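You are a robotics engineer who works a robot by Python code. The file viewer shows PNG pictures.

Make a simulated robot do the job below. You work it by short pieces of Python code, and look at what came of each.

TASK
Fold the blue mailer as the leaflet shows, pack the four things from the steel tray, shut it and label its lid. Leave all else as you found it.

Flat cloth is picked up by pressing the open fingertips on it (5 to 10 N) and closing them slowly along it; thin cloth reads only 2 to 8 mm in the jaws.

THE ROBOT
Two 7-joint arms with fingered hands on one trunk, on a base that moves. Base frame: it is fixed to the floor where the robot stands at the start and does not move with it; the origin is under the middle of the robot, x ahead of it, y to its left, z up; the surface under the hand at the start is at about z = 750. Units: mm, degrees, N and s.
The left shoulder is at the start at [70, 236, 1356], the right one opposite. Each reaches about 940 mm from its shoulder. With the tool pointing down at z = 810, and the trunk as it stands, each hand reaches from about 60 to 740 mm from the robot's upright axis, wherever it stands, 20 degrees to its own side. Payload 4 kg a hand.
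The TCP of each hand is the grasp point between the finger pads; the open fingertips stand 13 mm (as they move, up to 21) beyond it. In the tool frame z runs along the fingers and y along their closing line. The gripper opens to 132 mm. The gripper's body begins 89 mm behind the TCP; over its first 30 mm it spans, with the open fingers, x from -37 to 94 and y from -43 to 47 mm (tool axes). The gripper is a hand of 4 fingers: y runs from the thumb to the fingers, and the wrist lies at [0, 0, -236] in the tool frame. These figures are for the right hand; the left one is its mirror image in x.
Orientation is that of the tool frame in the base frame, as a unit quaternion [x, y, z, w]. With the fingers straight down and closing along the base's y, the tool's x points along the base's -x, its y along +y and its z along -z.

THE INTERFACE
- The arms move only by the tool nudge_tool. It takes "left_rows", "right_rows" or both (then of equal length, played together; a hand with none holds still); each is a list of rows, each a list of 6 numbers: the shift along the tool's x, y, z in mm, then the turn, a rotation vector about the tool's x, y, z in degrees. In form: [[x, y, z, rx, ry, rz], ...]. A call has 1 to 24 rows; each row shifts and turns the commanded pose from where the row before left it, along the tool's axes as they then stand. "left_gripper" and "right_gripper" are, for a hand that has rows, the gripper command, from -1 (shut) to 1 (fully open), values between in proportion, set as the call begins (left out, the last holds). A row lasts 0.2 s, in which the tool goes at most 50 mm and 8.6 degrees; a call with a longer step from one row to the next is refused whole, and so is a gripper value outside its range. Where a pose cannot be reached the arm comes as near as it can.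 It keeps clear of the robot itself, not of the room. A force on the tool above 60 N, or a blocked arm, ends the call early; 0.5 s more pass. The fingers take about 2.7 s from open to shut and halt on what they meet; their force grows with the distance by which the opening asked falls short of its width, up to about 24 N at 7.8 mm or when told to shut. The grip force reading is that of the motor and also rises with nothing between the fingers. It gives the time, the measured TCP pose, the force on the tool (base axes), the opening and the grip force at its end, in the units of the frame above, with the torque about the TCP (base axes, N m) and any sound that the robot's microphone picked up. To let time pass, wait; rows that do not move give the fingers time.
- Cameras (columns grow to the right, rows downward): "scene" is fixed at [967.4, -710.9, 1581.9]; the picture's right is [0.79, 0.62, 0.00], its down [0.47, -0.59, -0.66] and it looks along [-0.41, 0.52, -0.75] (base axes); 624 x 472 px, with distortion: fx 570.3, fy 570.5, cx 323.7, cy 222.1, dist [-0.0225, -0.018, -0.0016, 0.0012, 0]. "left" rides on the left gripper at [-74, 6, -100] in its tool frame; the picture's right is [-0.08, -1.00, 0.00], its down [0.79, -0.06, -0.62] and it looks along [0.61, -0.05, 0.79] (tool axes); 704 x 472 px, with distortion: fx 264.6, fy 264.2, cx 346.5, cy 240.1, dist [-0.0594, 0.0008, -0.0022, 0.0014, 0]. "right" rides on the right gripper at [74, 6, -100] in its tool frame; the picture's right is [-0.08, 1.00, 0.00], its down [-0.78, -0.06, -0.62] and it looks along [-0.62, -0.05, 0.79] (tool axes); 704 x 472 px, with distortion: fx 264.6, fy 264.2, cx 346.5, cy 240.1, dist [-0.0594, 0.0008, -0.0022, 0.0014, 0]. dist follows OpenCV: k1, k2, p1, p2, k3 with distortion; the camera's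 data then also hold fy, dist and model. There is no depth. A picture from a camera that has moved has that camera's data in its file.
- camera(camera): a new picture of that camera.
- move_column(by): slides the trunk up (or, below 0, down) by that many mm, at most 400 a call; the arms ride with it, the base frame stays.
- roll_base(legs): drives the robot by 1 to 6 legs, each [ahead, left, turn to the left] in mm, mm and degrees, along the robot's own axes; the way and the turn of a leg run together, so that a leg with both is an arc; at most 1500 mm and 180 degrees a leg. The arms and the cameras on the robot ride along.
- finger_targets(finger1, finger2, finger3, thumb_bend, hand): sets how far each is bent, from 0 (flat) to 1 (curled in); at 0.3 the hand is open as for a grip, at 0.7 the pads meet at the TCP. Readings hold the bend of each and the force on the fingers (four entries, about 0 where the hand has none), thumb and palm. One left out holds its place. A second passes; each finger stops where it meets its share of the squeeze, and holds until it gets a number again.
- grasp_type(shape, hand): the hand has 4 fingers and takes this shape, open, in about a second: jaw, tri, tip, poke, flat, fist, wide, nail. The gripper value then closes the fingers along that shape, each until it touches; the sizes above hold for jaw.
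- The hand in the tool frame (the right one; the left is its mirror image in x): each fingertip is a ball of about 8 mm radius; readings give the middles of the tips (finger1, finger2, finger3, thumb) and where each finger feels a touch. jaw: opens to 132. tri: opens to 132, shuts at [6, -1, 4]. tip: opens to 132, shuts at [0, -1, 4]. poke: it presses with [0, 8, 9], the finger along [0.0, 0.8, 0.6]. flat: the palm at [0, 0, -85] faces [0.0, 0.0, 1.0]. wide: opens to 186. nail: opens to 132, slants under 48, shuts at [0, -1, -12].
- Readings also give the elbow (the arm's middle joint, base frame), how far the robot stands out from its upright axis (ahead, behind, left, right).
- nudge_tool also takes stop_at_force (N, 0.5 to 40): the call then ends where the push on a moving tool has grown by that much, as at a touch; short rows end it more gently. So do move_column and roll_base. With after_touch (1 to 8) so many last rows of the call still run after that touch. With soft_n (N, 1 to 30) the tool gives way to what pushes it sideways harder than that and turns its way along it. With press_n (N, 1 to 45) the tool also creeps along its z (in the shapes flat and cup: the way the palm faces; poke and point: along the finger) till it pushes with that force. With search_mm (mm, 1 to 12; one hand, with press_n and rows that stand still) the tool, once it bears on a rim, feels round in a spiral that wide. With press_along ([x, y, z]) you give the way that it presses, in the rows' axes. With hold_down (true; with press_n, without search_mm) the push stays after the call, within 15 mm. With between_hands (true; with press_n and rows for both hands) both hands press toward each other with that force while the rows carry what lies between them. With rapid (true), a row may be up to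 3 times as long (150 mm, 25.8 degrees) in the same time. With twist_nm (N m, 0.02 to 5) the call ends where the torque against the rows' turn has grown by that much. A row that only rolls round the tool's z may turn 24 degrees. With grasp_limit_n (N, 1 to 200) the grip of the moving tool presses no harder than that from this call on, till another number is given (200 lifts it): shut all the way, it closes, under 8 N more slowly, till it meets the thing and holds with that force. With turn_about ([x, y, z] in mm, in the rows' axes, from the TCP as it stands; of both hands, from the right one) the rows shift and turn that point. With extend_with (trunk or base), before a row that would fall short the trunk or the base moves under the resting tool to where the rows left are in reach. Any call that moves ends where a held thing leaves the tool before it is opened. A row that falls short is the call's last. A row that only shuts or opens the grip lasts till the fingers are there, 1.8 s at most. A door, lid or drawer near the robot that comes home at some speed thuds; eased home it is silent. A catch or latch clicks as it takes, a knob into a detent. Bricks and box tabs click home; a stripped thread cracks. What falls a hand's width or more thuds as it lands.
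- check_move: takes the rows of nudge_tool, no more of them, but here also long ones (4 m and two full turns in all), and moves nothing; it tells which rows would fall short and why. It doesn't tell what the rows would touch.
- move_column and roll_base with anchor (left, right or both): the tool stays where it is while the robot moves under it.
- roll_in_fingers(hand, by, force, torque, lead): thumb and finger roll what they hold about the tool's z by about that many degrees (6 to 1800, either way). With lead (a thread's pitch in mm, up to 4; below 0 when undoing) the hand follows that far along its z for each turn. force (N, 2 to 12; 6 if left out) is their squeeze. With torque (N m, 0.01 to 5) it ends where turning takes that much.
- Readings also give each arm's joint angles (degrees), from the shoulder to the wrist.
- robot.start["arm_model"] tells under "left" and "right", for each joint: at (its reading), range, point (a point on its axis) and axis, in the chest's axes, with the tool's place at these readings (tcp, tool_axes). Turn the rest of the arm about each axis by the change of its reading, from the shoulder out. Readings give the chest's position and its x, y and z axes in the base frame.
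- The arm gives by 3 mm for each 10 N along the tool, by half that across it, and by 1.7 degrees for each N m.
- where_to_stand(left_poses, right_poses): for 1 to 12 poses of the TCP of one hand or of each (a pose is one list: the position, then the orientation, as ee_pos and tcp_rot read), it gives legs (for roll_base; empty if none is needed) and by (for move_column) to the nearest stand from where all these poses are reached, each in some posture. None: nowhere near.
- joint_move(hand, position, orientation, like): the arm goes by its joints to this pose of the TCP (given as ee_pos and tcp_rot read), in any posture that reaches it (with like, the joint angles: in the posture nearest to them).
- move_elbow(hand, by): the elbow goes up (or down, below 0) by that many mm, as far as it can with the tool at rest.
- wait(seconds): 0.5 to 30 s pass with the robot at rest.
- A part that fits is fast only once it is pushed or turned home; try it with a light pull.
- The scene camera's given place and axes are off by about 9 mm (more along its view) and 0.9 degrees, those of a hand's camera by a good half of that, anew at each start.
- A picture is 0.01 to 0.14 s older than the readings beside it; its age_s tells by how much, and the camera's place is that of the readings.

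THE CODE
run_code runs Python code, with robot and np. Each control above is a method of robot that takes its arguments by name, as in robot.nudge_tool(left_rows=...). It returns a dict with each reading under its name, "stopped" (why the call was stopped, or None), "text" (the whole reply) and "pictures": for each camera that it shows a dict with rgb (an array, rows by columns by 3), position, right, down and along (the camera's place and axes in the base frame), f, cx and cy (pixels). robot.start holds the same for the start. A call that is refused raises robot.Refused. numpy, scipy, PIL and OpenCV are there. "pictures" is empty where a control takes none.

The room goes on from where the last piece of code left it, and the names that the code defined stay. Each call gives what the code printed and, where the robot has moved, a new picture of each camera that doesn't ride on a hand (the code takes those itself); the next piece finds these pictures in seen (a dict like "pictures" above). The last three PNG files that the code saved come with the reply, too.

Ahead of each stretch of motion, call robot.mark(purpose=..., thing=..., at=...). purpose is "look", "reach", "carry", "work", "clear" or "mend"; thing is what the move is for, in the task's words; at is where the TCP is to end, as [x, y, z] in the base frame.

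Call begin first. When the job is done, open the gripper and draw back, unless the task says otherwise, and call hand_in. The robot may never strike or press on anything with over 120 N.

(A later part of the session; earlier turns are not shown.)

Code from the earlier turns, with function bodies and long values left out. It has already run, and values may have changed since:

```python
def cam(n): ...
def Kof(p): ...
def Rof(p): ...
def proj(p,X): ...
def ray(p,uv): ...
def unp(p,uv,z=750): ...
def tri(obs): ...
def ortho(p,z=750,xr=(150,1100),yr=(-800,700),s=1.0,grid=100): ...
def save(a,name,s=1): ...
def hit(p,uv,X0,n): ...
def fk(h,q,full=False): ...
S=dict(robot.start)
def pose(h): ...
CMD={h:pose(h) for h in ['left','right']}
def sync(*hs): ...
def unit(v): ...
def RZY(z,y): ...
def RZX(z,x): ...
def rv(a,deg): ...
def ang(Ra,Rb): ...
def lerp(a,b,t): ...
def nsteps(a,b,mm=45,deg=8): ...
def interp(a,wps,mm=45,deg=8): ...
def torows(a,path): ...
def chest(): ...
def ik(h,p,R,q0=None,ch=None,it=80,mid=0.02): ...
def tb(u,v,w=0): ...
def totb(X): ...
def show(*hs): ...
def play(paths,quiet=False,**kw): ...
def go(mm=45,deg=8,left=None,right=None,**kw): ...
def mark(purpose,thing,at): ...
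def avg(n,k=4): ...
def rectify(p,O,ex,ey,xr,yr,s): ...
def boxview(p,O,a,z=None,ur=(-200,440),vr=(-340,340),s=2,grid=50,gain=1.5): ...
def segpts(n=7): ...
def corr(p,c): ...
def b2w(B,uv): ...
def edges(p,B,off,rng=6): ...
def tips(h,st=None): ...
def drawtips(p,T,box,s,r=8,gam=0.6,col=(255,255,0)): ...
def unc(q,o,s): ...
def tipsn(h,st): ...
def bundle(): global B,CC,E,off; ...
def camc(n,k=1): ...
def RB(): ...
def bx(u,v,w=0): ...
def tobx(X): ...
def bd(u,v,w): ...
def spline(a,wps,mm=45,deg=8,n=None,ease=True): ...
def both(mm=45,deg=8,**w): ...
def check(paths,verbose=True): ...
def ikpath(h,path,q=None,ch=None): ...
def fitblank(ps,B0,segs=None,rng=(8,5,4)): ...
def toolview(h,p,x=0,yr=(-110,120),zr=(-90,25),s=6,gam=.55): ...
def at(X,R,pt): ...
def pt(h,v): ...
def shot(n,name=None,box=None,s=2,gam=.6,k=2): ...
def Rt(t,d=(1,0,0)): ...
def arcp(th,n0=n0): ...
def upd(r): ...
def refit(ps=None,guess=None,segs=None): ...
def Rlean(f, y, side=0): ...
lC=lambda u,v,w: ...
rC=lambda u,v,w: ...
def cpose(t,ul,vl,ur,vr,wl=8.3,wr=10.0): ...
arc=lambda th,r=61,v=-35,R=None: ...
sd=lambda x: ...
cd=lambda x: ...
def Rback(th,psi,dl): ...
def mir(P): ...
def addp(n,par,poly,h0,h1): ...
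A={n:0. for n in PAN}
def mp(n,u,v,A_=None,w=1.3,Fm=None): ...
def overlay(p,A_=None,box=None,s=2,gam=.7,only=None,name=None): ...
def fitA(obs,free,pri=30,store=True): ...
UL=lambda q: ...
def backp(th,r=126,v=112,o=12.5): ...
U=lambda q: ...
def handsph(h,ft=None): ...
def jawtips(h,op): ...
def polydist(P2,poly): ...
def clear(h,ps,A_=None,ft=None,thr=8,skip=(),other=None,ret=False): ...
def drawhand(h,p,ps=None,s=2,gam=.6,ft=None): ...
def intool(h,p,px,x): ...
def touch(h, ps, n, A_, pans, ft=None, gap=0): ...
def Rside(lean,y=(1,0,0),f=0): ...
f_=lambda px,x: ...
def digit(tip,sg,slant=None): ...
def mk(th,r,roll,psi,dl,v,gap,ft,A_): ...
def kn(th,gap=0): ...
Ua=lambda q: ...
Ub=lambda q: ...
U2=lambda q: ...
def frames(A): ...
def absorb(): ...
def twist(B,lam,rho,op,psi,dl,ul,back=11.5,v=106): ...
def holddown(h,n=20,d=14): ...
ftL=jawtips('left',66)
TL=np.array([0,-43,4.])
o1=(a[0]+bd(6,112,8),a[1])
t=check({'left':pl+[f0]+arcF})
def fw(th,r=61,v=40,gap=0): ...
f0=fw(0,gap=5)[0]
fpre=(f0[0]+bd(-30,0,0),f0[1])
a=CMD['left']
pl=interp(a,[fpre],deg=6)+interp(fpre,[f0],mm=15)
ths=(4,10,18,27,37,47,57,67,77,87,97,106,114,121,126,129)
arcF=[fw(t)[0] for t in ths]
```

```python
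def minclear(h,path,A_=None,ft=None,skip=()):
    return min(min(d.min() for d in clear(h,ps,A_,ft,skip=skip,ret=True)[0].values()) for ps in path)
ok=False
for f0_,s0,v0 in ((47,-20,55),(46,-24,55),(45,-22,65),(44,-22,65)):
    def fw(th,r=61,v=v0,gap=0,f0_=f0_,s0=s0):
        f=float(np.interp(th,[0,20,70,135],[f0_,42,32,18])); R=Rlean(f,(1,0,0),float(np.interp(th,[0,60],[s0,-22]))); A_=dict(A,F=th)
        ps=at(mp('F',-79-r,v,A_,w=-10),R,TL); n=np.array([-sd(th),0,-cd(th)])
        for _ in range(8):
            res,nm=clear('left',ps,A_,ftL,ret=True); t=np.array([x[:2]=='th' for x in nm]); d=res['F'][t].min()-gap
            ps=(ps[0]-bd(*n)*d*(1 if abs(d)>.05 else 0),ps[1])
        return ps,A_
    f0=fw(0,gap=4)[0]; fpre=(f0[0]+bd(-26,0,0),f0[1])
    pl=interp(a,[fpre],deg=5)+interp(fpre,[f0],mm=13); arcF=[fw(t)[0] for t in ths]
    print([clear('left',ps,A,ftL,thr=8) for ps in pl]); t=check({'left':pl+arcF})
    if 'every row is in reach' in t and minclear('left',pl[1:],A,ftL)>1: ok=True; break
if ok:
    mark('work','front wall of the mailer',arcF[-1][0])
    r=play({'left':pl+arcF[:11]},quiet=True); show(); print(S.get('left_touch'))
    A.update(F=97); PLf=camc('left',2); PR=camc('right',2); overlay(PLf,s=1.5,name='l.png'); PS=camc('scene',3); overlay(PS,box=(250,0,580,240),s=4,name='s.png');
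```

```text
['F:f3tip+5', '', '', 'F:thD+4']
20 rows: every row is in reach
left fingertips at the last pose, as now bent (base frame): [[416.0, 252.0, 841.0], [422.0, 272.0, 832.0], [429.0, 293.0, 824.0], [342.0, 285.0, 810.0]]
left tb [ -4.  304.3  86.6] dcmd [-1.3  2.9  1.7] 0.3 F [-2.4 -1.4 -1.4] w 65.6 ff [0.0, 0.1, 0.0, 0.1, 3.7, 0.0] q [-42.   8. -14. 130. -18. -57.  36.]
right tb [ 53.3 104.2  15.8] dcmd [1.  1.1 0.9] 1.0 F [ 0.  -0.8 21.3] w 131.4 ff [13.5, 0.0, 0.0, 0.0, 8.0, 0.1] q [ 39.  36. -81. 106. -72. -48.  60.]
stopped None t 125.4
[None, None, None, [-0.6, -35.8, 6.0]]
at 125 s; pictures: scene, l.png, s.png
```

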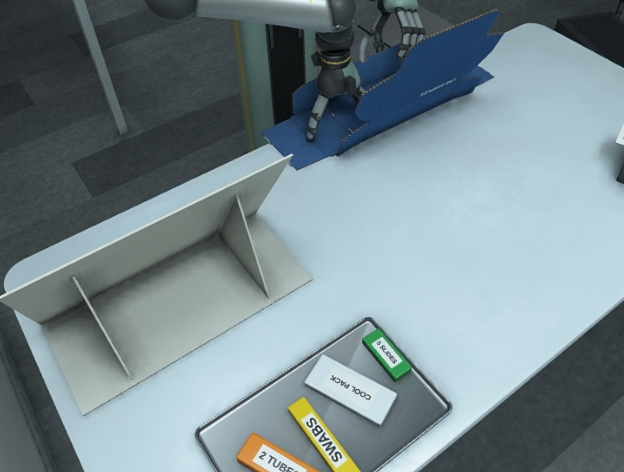

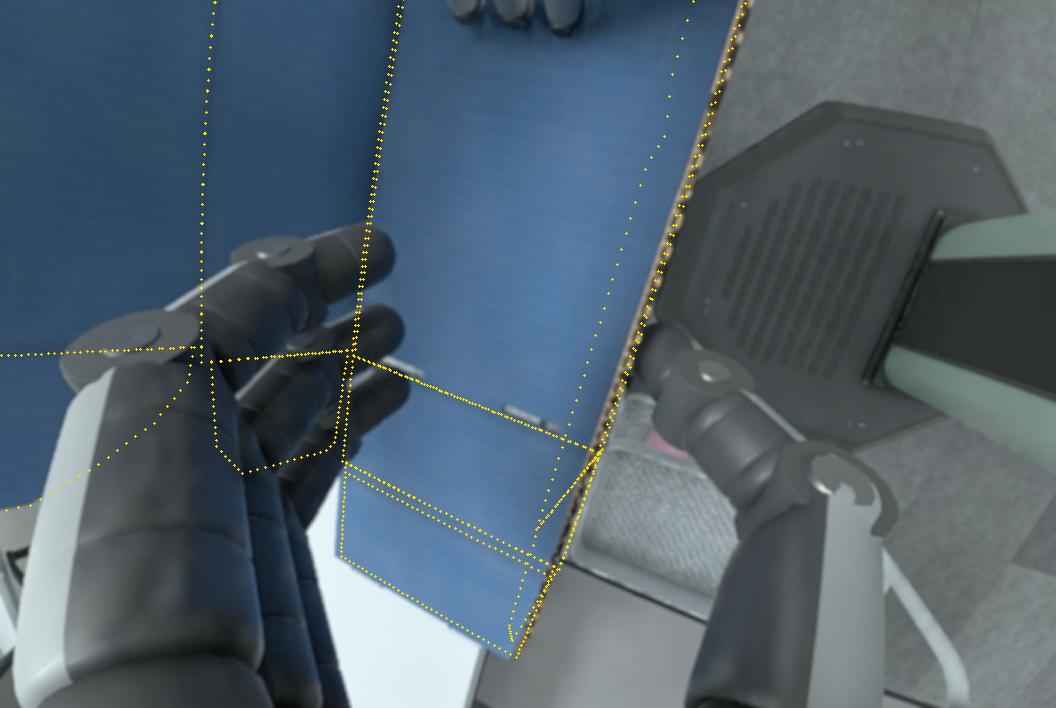

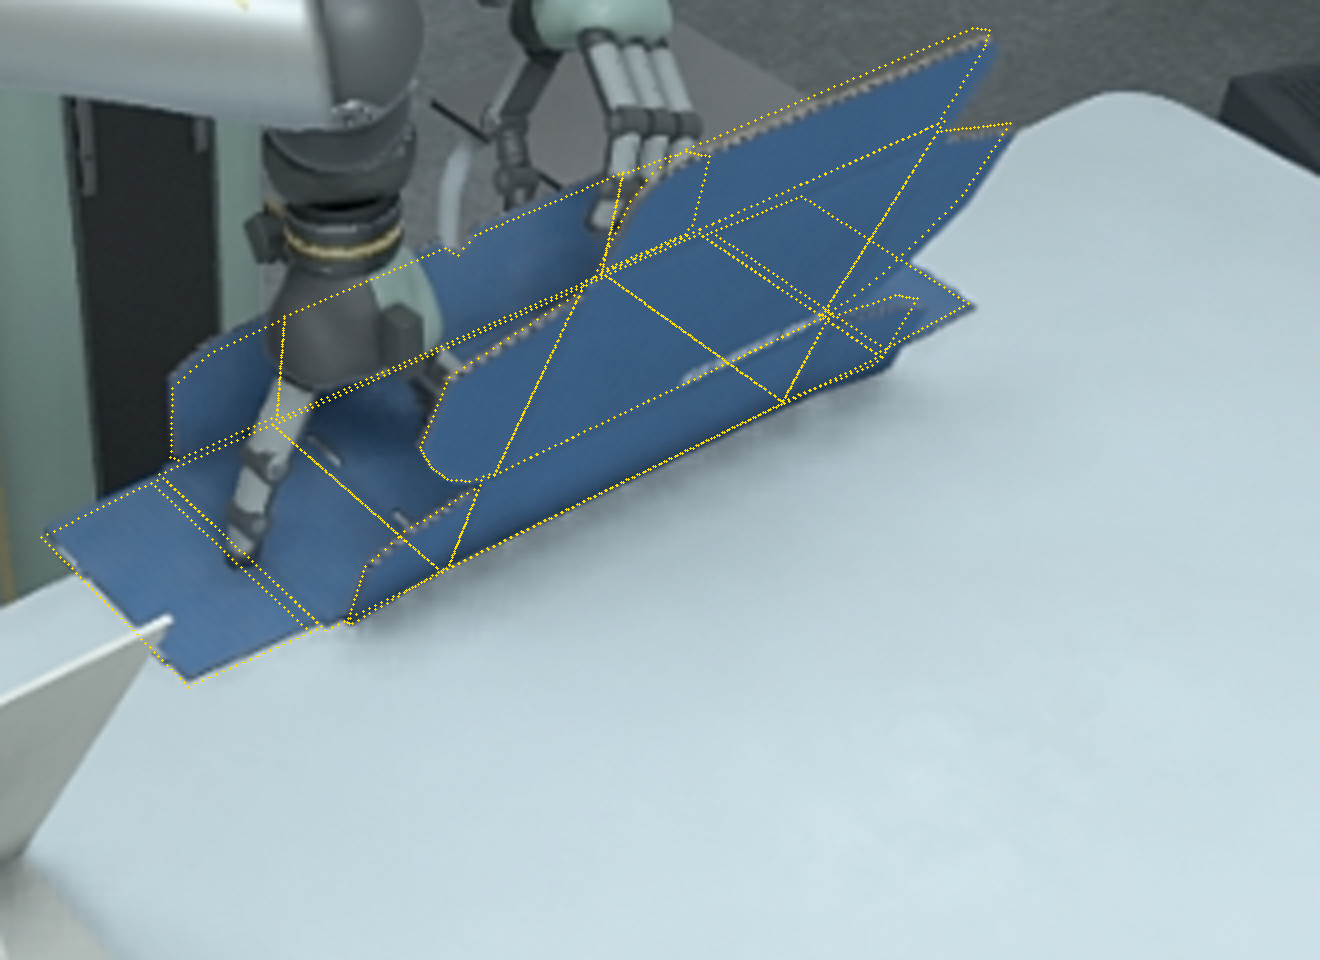

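```python
A.update(du=2,dv=1.5,dyaw=-0.6); absorb()
r=play({'left':[fw(t)[0] for t in (105,112,119,125,129)]},quiet=True); print(S['left_finger forces'])
r=play({'left':[fw(t)[0] for t in (132,135,138,141,144)]},stop_at_force=3,quiet=True); show('left'); print(S.get('left_touch'))
for i in range(3):
    r=upd(robot.wait(seconds=2)); print(S['clock'],S['left_finger forces'],S['left_contact_force'])
A.update(F=138); PLf=camc('left',2); PS=camc('scene',3); overlay(PLf,s=1.5,name='l.png');overlay(PS,box=(250,0,580,240),s=4,name='s.png');
```

```text
box [ 44.9 239.    0.2] -16.015944788213165
[0.0, 0.0, 0.0, 0.1, 3.3, 0.1]
left tb [ 45.7 300.5  66.4] dcmd [-3.8  0.5  2.3] 0.2 F [-4.4  0.9  3.7] w 65.7 ff [0.0, 0.0, 0.1, 0.0, 5.3, 0.1] q [-25.  -2.  -2. 120. -58. -67.  61.]
stopped None t 128.5
[None, None, None, [3.0, -40.1, 10.3]]
130.5 [0.0, 0.0, 0.0, 0.0, 4.7, 0.0] [-4.3, 0.6, 2.1]
132.5 [0.1, 0.0, 0.0, 0.0, 4.6, 0.0] [-3.6, 1.1, 2.5]
134.5 [0.0, 0.0, 0.0, 0.1, 5.8, 0.1] [-3.6, 0.9, 3.7]
at 134 s; pictures: scene, l.png, s.png
```

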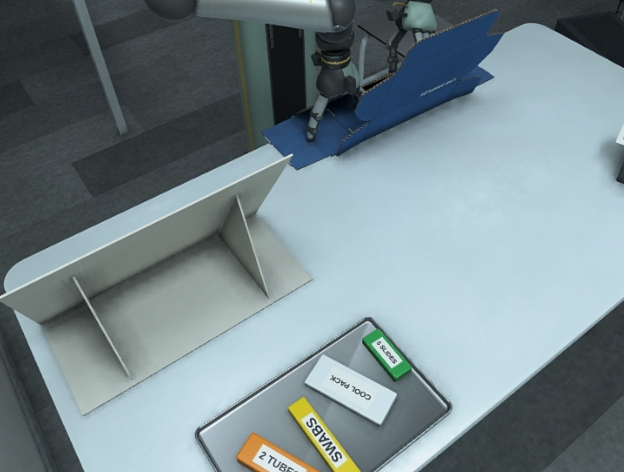

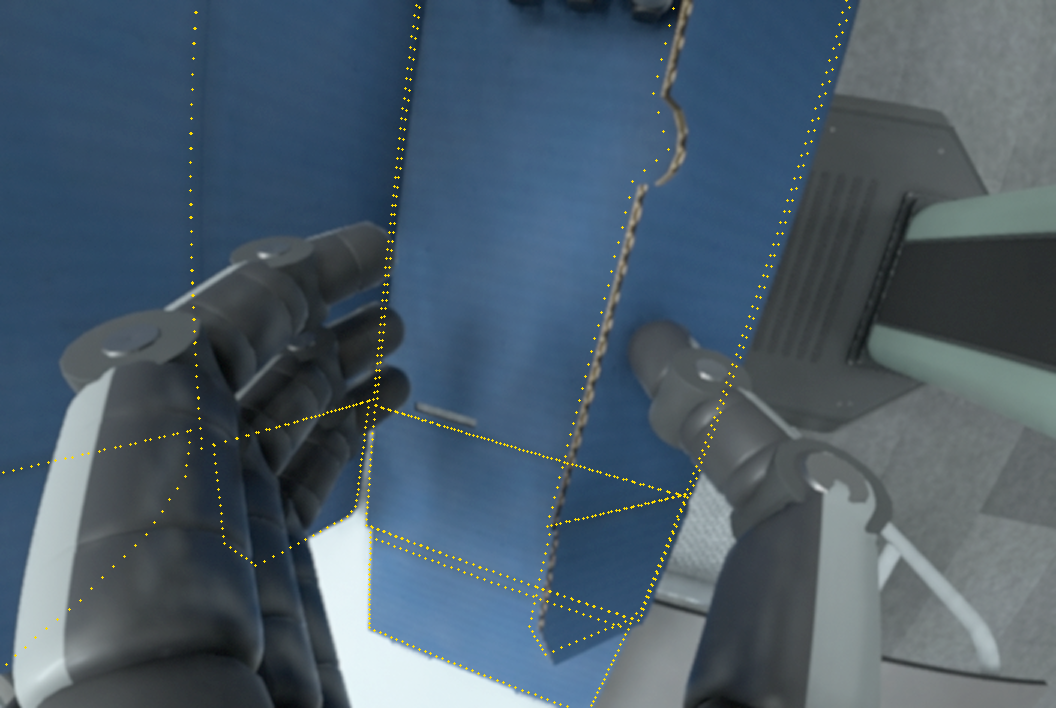

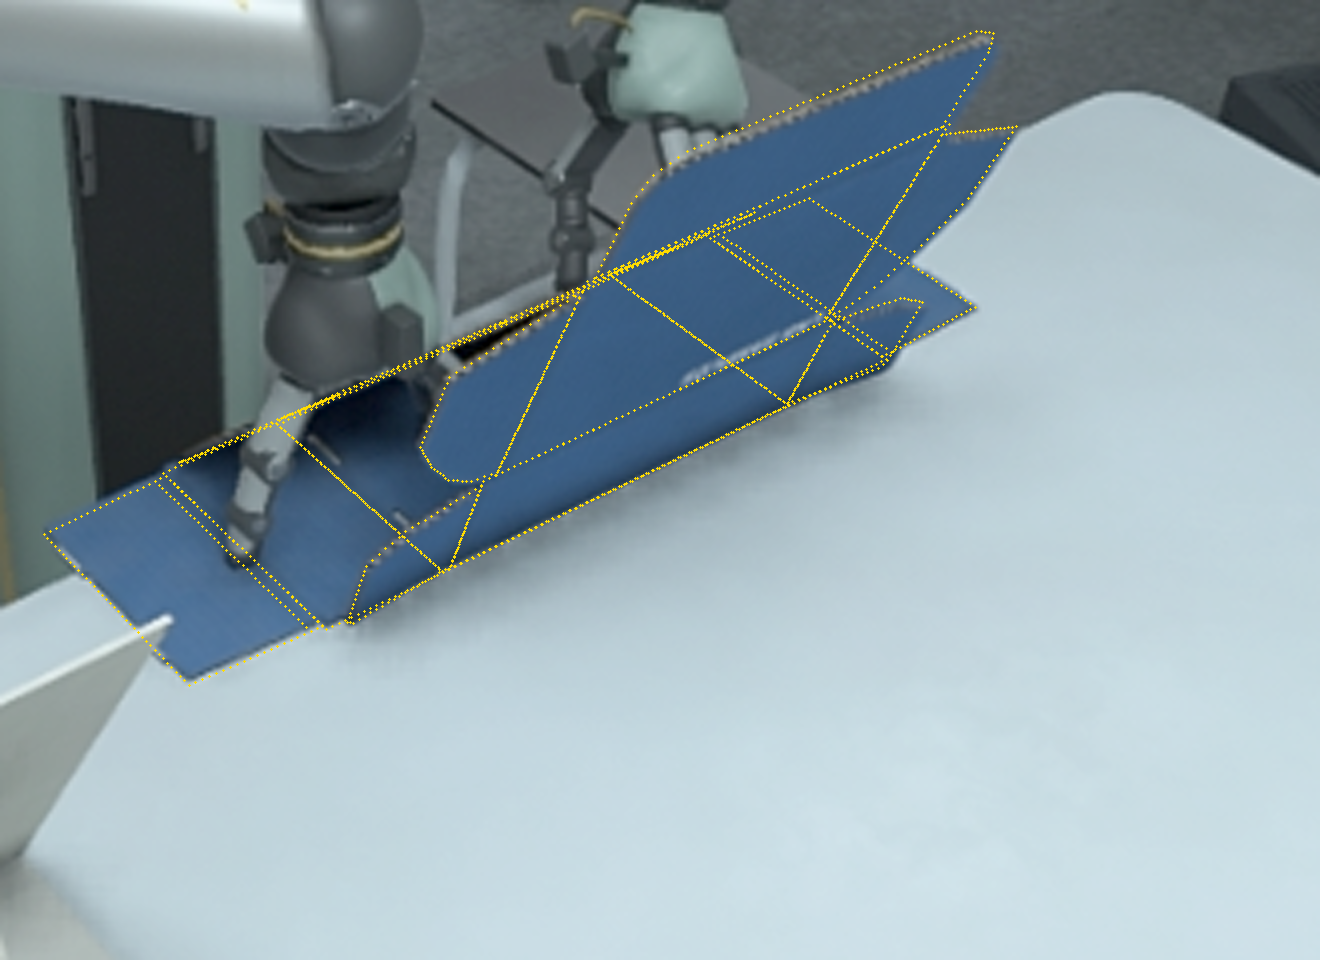

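```python
mark('clear','front wall of the mailer',fw(66)[0][0])
r=play({'left':[fw(t)[0] for t in (136,126,115,104,94,85,77,70,66)]},quiet=True); show('left')
A.update(F=82); PLf=camc('left',2); PS=camc('scene',3); overlay(PLf,s=1.5,name='l.png');overlay(PS,box=(250,0,580,240),s=4,name='s.png');
```

```text
left tb [-36.2 306.   79.4] dcmd [-2.4  0.3  2.3] 0.3 F [-0.4 -0.1  0.7] w 64.9 ff [0.0, 0.1, 0.0, 0.0, 0.1, 0.0] q [-51.  11. -20. 130.  -1. -43.  23.]
stopped None t 136.7
at 137 s; pictures: scene, l.png, s.png
```

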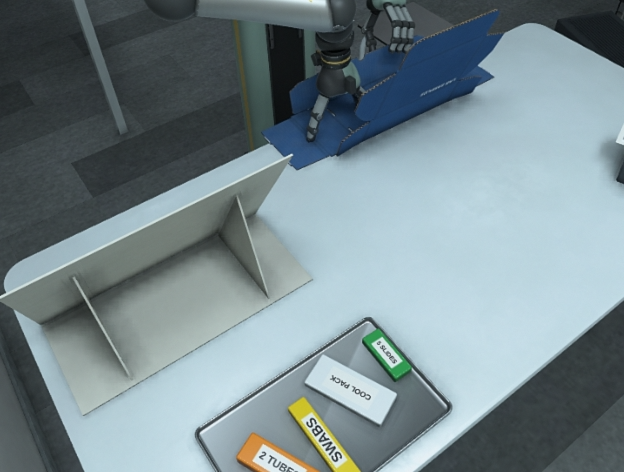

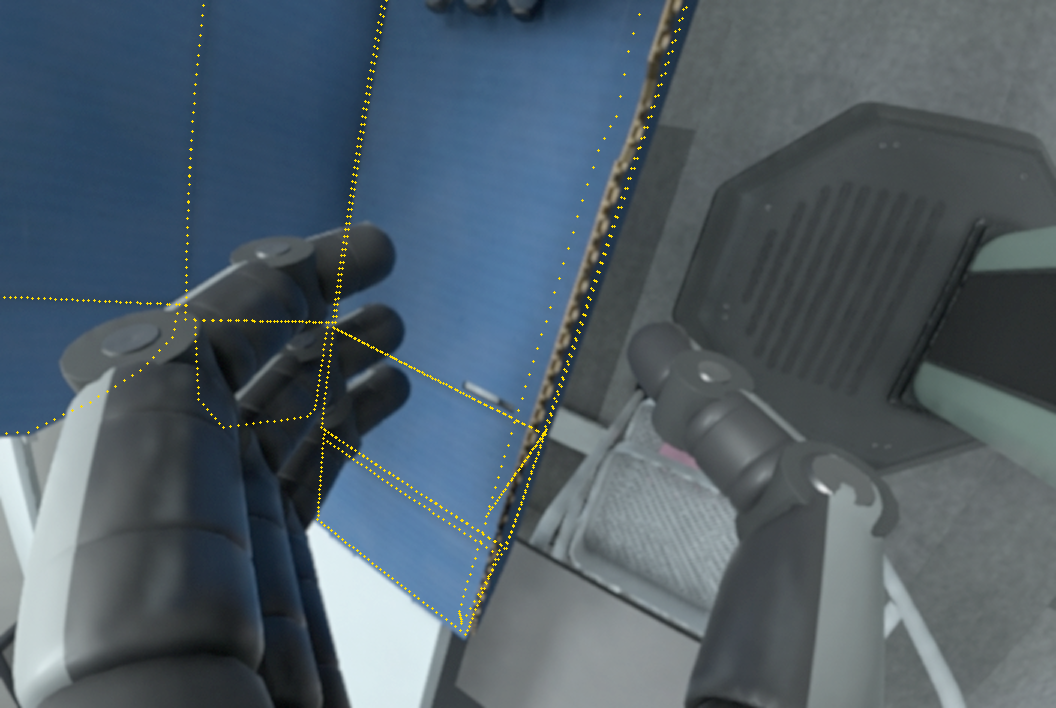

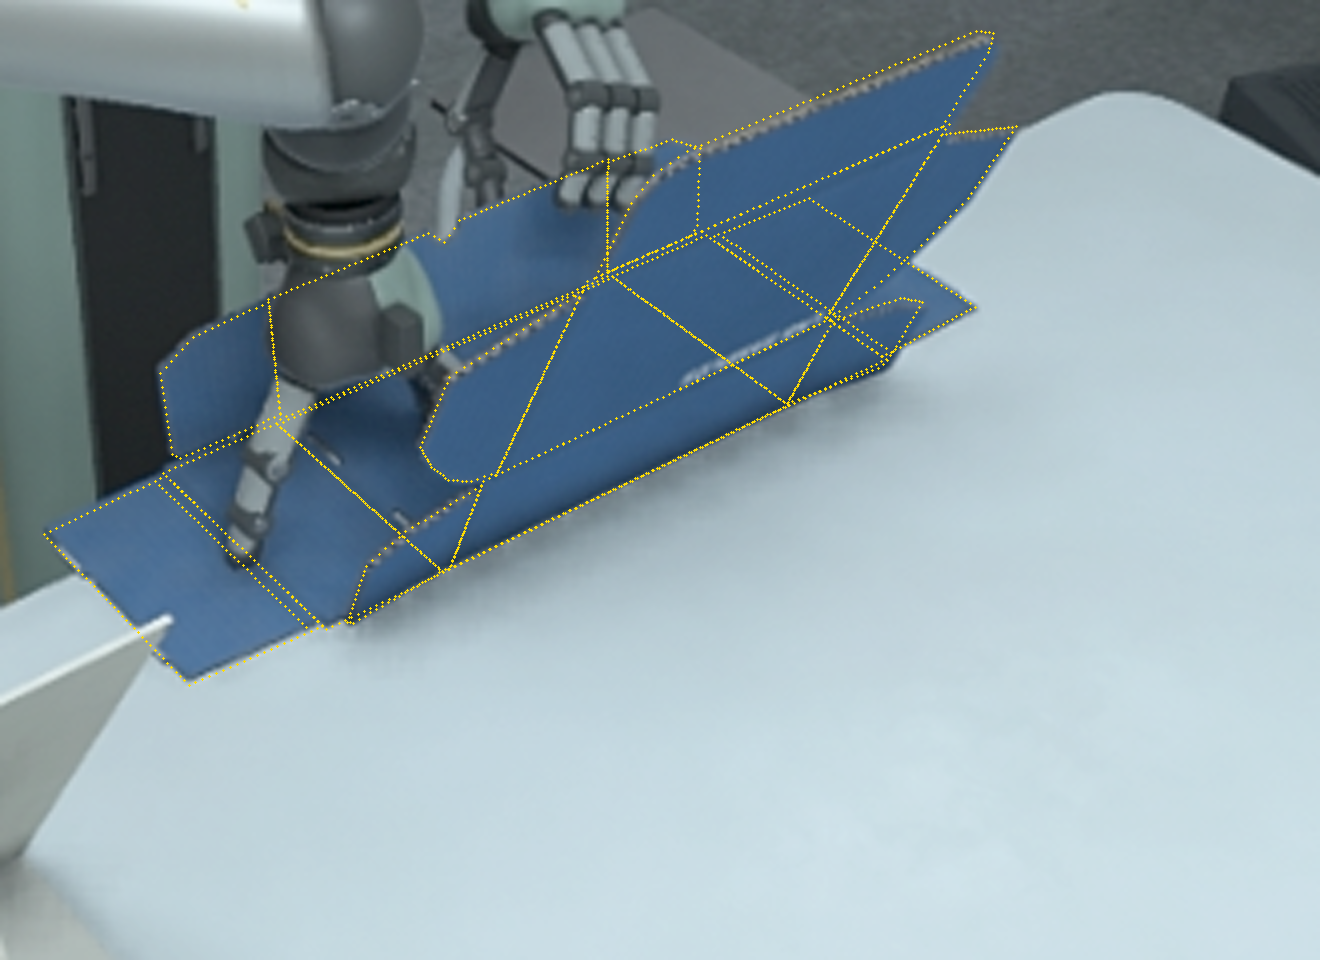

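```python
A.update(F=80,B=73,lid=-3,eBL=-4,eBR=-4,dL=0,dR=0)
SG={'left':1,'right':-1}; SN={'left':'L','right':'R'}
F2=np.array([0,74,5.])
def Rv(h,f=0,side=0,yaw=0):
    s=SG[h]; return Rlean(f,(sd(yaw),-s*cd(yaw),0),-s*side)
def earpath(h,which,w=30):
    s=SG[h]; k=-1 if which=='F' else 1; R=Rv(h)
    P=[(133,177),(120,176),(102,175),(84,172),(68,168),(53,161),(43,153),(35,144),(25,136),(16,128),(11,118),(11,108),(15,98),(20,91),(25,86)]
    ex=[6,5,4,3,2,2,2,2,2,3,4,5,6,6,6] if which=='F' else [16,13,9,5,3,2,2,2,3,4,6,7,8,8,8]
    return [at(bx(k*(u+e),s*v,w),R,F2) for (u,v),e in zip(P,ex)]
def simear(h,which,path,A_,ft):
    n='e'+which+SN[h]; A_=dict(A_); out=[]
    for ps in path:
        while A_[n]<160 and clear(h,ps,A_,ft,ret=True)[0][n].min()<0: A_[n]+=1.5
        out.append(f"{A_[n]:.0f} "+clear(h,ps,A_,ft,thr=8,skip=(n,)))
    return out
ftO=jawtips('left',132)
eF=earpath('left','F'); eB=earpath('left','B')
print(simear('left','F',eF,A,ftO)); print(simear('left','B',eB,dict(A,eFL=78),ftO))
a=CMD['left']
pl=spline(a,[(a[0]+bd(-5,30,45),a[1]),(bx(-125,215,105),lerp(a,eF[0],.75)[1]),(eF[0][0]+bd(0,0,30),eF[0][1]),eF[0]])
print([clear('left',ps,A,ftO,thr=10) for ps in pl])
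check({'left':pl+eF})
```

```text
['0 ', '0 ', '18 ', '36 ', '51 ', '63 ', '74 ', '82 ', '88 ', '99 ', '111 ', '123 ', '136 ', '147 ', '154 ']
['-4 ', '0 ', '20 ', '38 ', '53 ', '65 ', '74 ', '82 ', '88 eFL:f1tip+7', '98 eFL:f1M+3', '110 eFL:f1M+2', '122 eFL:f1M+7', '136 ', '146 ', '154 ']
['', '', '', '', '', '', '', '', '', '', '', '', '', 'eFL:f3tip+7', '', '']
31 rows: every row is in reach
left fingertips at the last pose, as now bent (base frame): [[359.0, 348.0, 781.0], [381.0, 342.0, 781.0], [403.0, 336.0, 781.0], [404.0, 422.0, 783.0]]
at 137 s; pictures: scene
```

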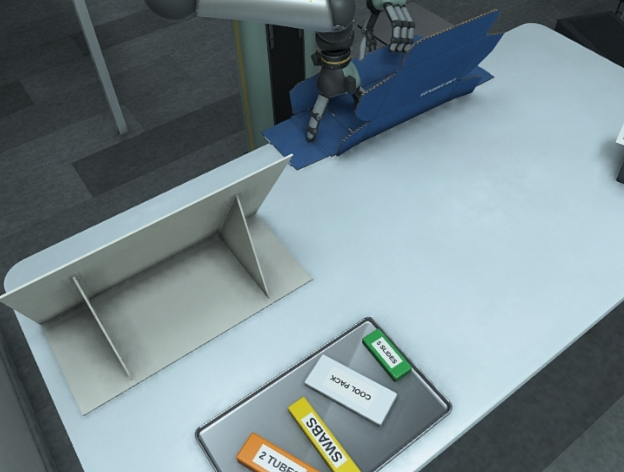

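```python
mark('reach','front left ear of the mailer',eF[0][0])
r=play({'left':pl},left_gripper=1,quiet=True); show('left')
e=pose('left')[0]-CMD['left'][0]; print(e)
sync('left')
mark('work','front left ear of the mailer',eF[13][0])
r=play({'left':eF[:14]+[eF[13]]},quiet=True); show(); print(S.get('left_touch'))
A.update(eFL=135,F=75); PLf=camc('left',2); PR=camc('right',2); overlay(PLf,s=1.5,name='l.png'); overlay(PR,s=1.5,name='r.png');
```

```text
left tb [-86.8 492.8  35.8] dcmd [ 0.4 -0.9  0.6] 0.0 F [ 0.1 -0.2  0.3] w 131.8 ff [0.0, 0.1, 0.1, 0.0, 0.0, 0.0] q [  1.  60. -51. 127. -67. -53.  38.]
stopped None t 140.4
[ 0.2 -1.   0.6]
left tb [ 21.9 404.5  35.4] dcmd [-1.5 -0.2  0.2] 0.2 F [0.5 0.9 0.2] w 131.7 ff [0.6, 0.1, 0.0, 0.1, 0.0, 0.1] q [ 41.  43. -83. 113. -77. -42.  61.]
right tb [ 53.8 105.   14.7] dcmd [ 1.5  1.9 -0.2] 0.6 F [ 0.4 -0.6 22. ] w 130.9 ff [14.6, 0.0, 0.1, 0.0, 7.5, 0.1] q [ 39.  36. -81. 106. -72. -48.  60.]
stopped None t 143.9
[[-27.8, 82.1, 10.8], None, None, None]
at 144 s; pictures: scene, l.png, r.png
```

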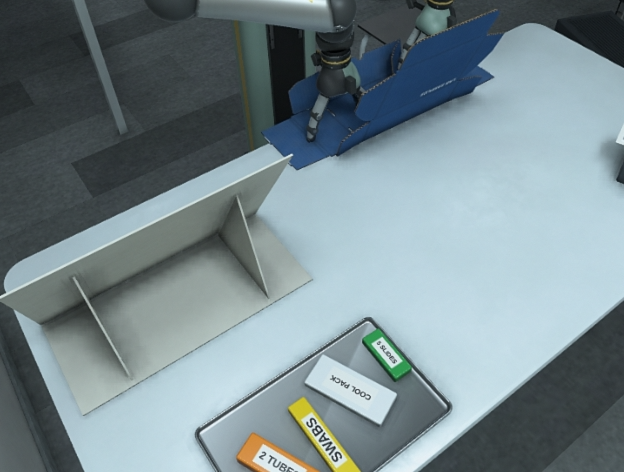

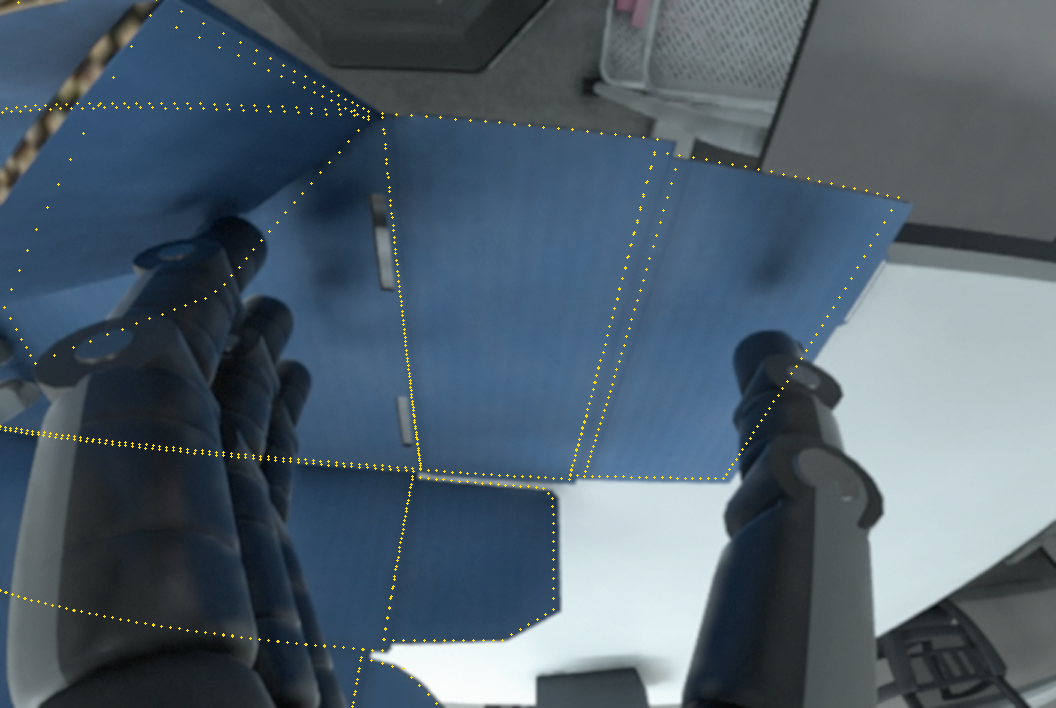

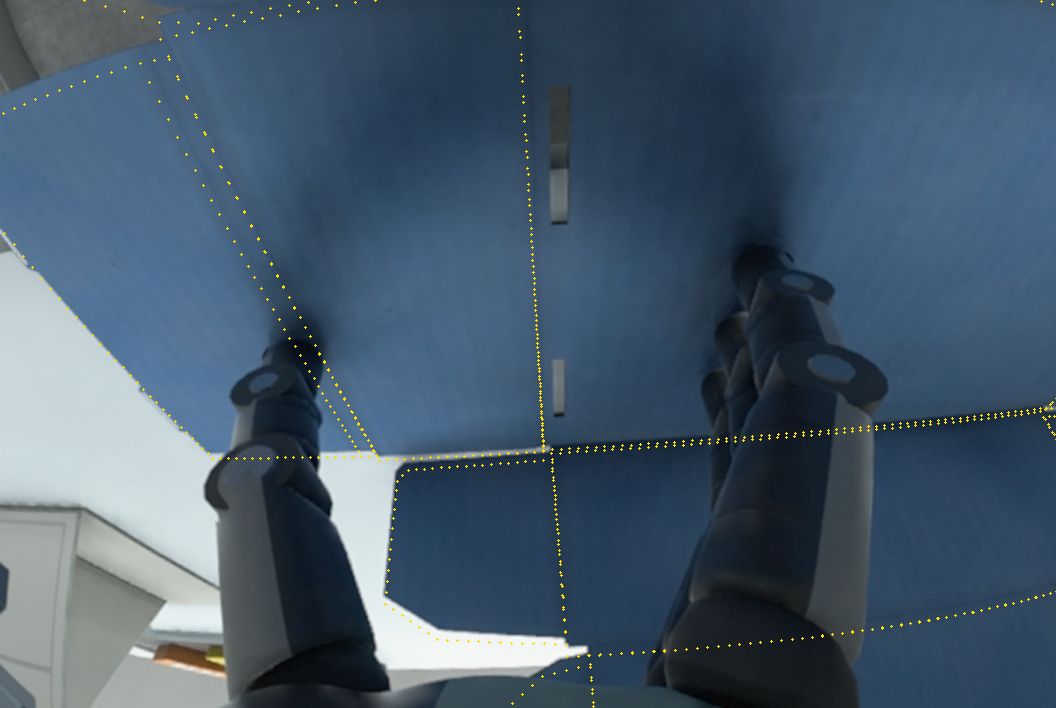

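```python
RL=Rv('left'); P_=lambda u,v,w=30: at(bx(u,v,w),RL,F2)
mark('reach','back left ear of the mailer',eB[0][0])
pl=spline(CMD['left'],[P_(-14,112),P_(-8,150),P_(10,190),P_(45,215)],mm=22)
r=play({'left':pl},quiet=True); show('left')
A.update(eFL=88,F=80); PLf=camc('left',2); PS=camc('scene',3); overlay(PLf,s=1.5,name='l.png'); overlay(PS,box=(250,0,580,240),s=4,name='s.png');
```

```text
left tb [ 98.7 528.5  35.1] dcmd [ 0.9  1.8 -0.1] 0.1 F [-0.2 -0.4 -0.4] w 131.8 ff [0.0, 0.1, 0.0, 0.1, 0.0, 0.0] q [ 47.  56. -82. 103. -66. -28.  37.]
stopped None t 145.7
at 146 s; pictures: scene, l.png, s.png
```

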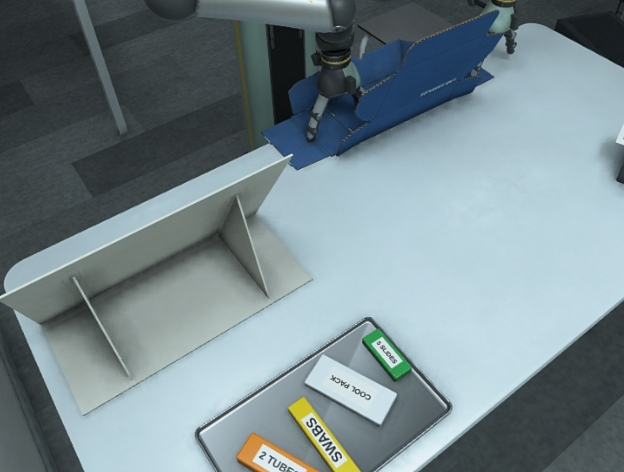

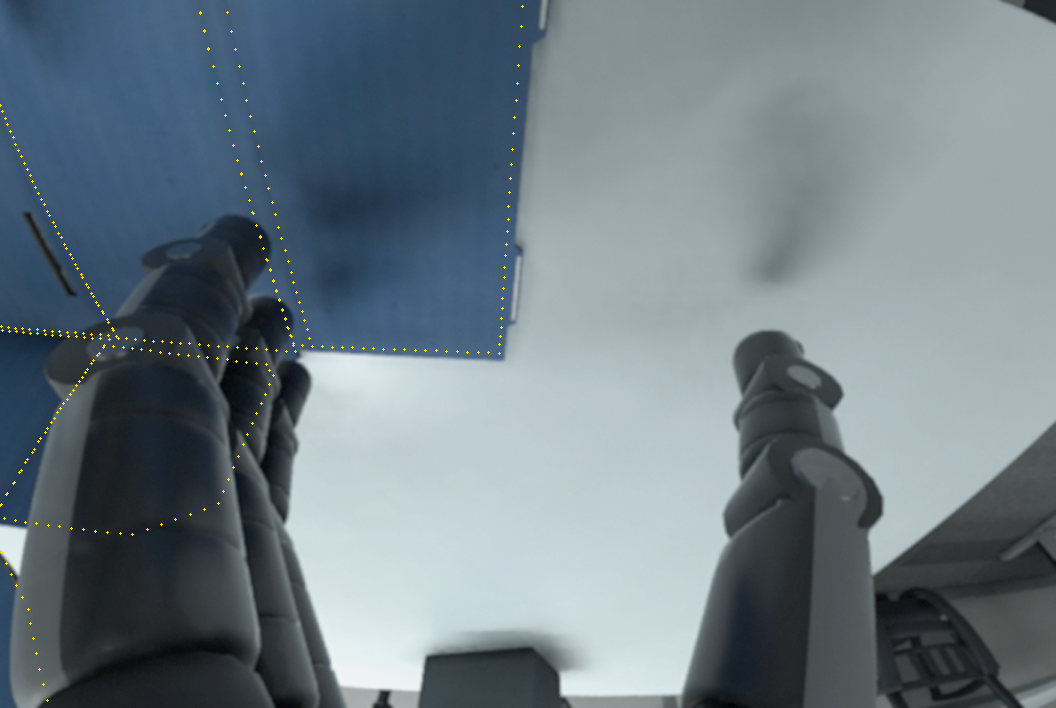

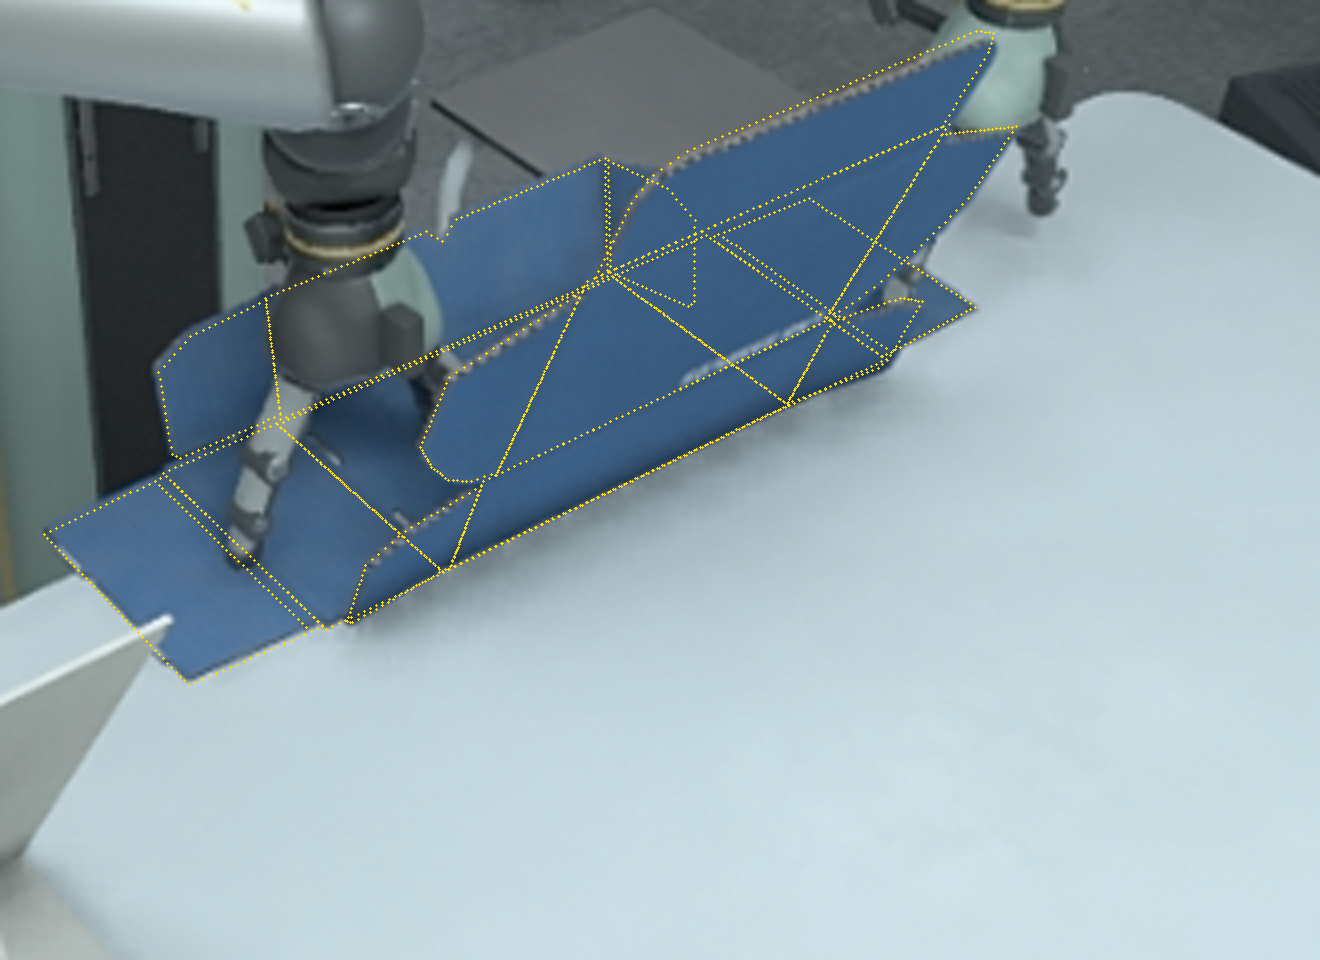

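```python
def earpath(h,which,w=30):
    s=SG[h]; k=-1 if which=='F' else 1; R=Rv(h)
    P=[(133,177),(120,176),(102,175),(84,172),(68,168),(53,161),(43,153),(35,144),(25,136),(16,128),(11,118),(11,108),(15,98),(19,93)]
    ex=[6,5,4,3,2,2,2,2,2,3,4,5,6,6] if which=='F' else [16,13,9,5,3,2,2,2,4,10,13,12,10,8]
    if which=='B': P[-4:]=[(11,119),(11,111),(15,103),(19,97)]
    return [at(bx(k*(u+e),s*v,w),R,F2) for (u,v),e in zip(P,ex)]
eB=earpath('left','B'); A.update(eFL=87)
print(simear('left','B',eB,A,ftO))
pl=spline(CMD['left'],[P_(105,219),P_(143,205),eB[0]],mm=30)
print([clear('left',ps,A,ftO,thr=10) for ps in pl]); t=check({'left':pl+eB})
if 'every row is in reach' in t and minclear('left',pl,A,ftO)>2:
    mark('work','back left ear of the mailer',eB[-1][0])
    r=play({'left':pl+eB[1:]+[eB[-1]]},quiet=True); show(); print(S.get('left_touch'))
    A.update(eBL=140); PLf=camc('left',2); PR=camc('right',2); overlay(PLf,s=1.5,name='l.png'); overlay(PR,s=1.5,name='r.png');
```

```text
['-4 ', '0 ', '20 ', '38 ', '53 ', '65 ', '74 ', '82 ', '88 eFL:f1tip+8', '100 eFL:f1tip+3', '112 eFL:f1D+4', '122 eFL:f1M+5', '132 ', '140 ']
['', '', '', '', '']
19 rows: every row is in reach
left fingertips at the last pose, as now bent (base frame): [[409.0, 312.0, 781.0], [431.0, 306.0, 781.0], [453.0, 299.0, 780.0], [472.0, 450.0, 782.0]]
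left tb [ 75.3 411.7  36.1] dcmd [-1.3  2.5  0.9] 0.2 F [-0.5  0.9  0.3] w 131.7 ff [0.1, 0.1, 0.8, 0.1, 0.1, 0.0] q [ 48.  41. -85. 106. -74. -36.  56.]
right tb [ 53.7 104.9  14.7] dcmd [ 1.4  1.8 -0.2] 0.5 F [ 1.2 -0.8 22.5] w 131.1 ff [15.4, 0.0, 0.0, 0.0, 7.3, 0.1] q [ 39.  36. -81. 106. -72. -48.  60.]
stopped None t 149.7
[None, None, [27.8, 81.7, 11.1], None]
at 150 s; pictures: scene, l.png, r.png
```

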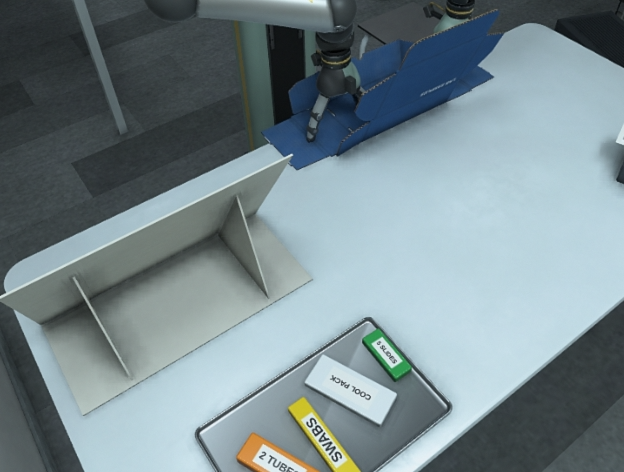

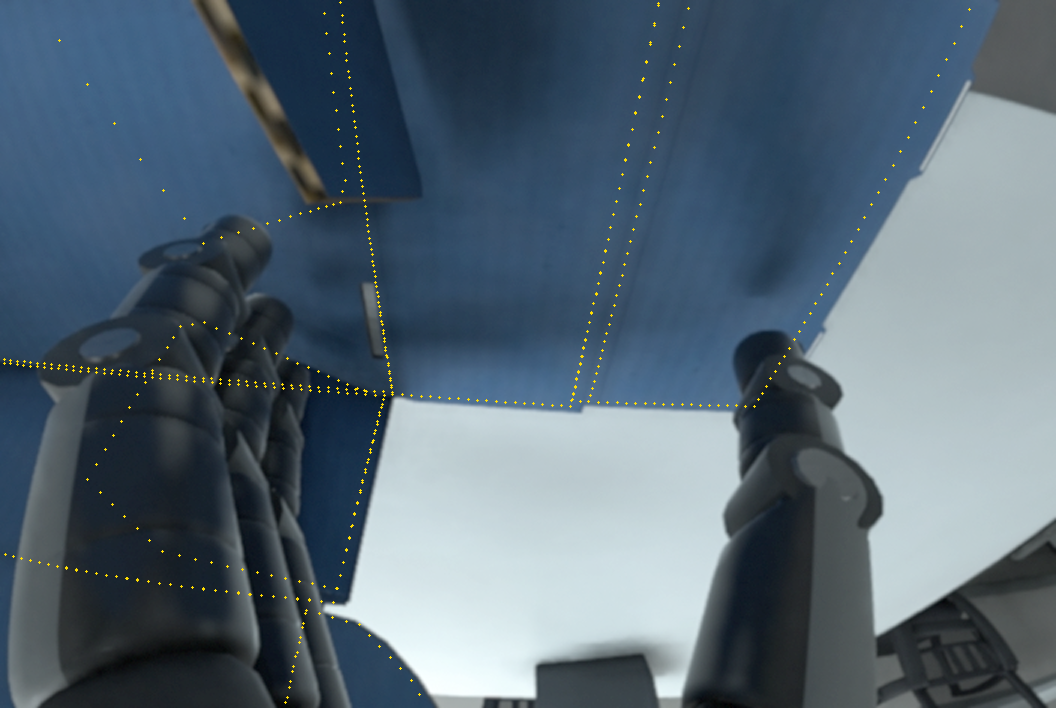

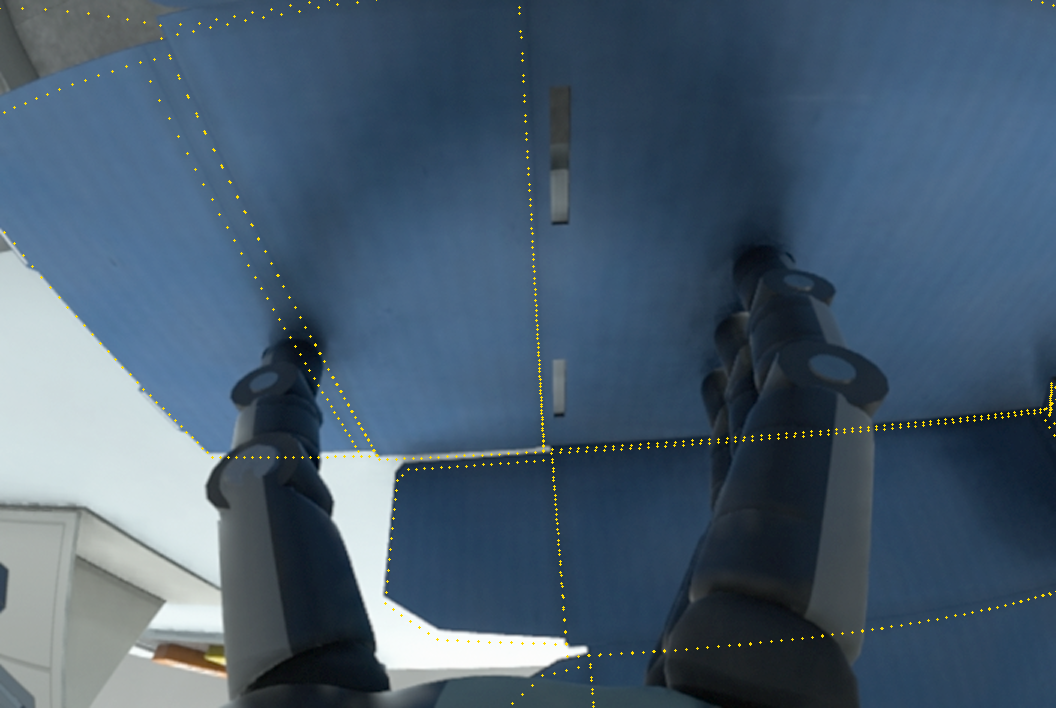

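```python
A.update(eFL=73,eBL=75)
mark('work','blue mailer',P_(4,60,10)[0])
pl=spline(CMD['left'],[P_(12,90),P_(-2,78),P_(-12,66,28),P_(-12,60,24),P_(4,60,19)],mm=10)
r=play({'left':pl},quiet=True); show('left')
holddown('left',20,12); print(tobx(tips('left')))
PLf=camc('left',2); PS=camc('scene',3); overlay(PLf,s=1.5,name='l.png'); overlay(PS,box=(250,0,580,240),s=4,name='s.png');
RR=Rv('right'); Q_=lambda u,v,w=30: at(bx(u,-v,w),RR,F2)
sync('right'); b=CMD['right']; eF=earpath('right','F'); eB=earpath('right','B'); ftOR=jawtips('right',132)
pr=spline(b,[Q_(10,62,55),Q_(0,75,100),Q_(-70,140,112),Q_(-135,176,92),eF[0]],mm=42)
print([clear('right',ps,A,ftOR,thr=10,other=('left',pose('left'))) for ps in pr]); check({'right':pr+eF})
```

```text
left tb [ 50.7 373.5  26.3] dcmd [-1.9  0.6  2.1] 0.2 F [-0.2  0.6  0.1] w 131.7 ff [0.0, 0.0, 0.0, 0.1, 0.0, 0.0] q [ 52.  36. -94. 106. -71. -37.  64.]
stopped None t 151.9
left tb [ 50.3 374.7  13.8] dcmd [0. 0. 0.] 0.0 F [-0.5  1.1 17.5] w 131.0 ff [5.0, 3.2, 2.4, 0.0, 7.5, 0.0] q [ 50.  36. -94. 104. -68. -37.  61.]
stopped None t 154.3
[[-21.5  61.1   9.2]
 [  1.7  60.9   8.7]
 [ 23.9  61.2  10. ]
 [  1.3 212.5   9.4]]
['', '', '', '', '', '', '', '']
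22 rows: every row is in reach
right fingertips at the last pose, as now bent (base frame): [[305.0, 140.0, 771.0], [327.0, 133.0, 771.0], [349.0, 127.0, 771.0], [286.0, -11.0, 776.0]]
at 154 s; pictures: scene, l.png, s.png
```

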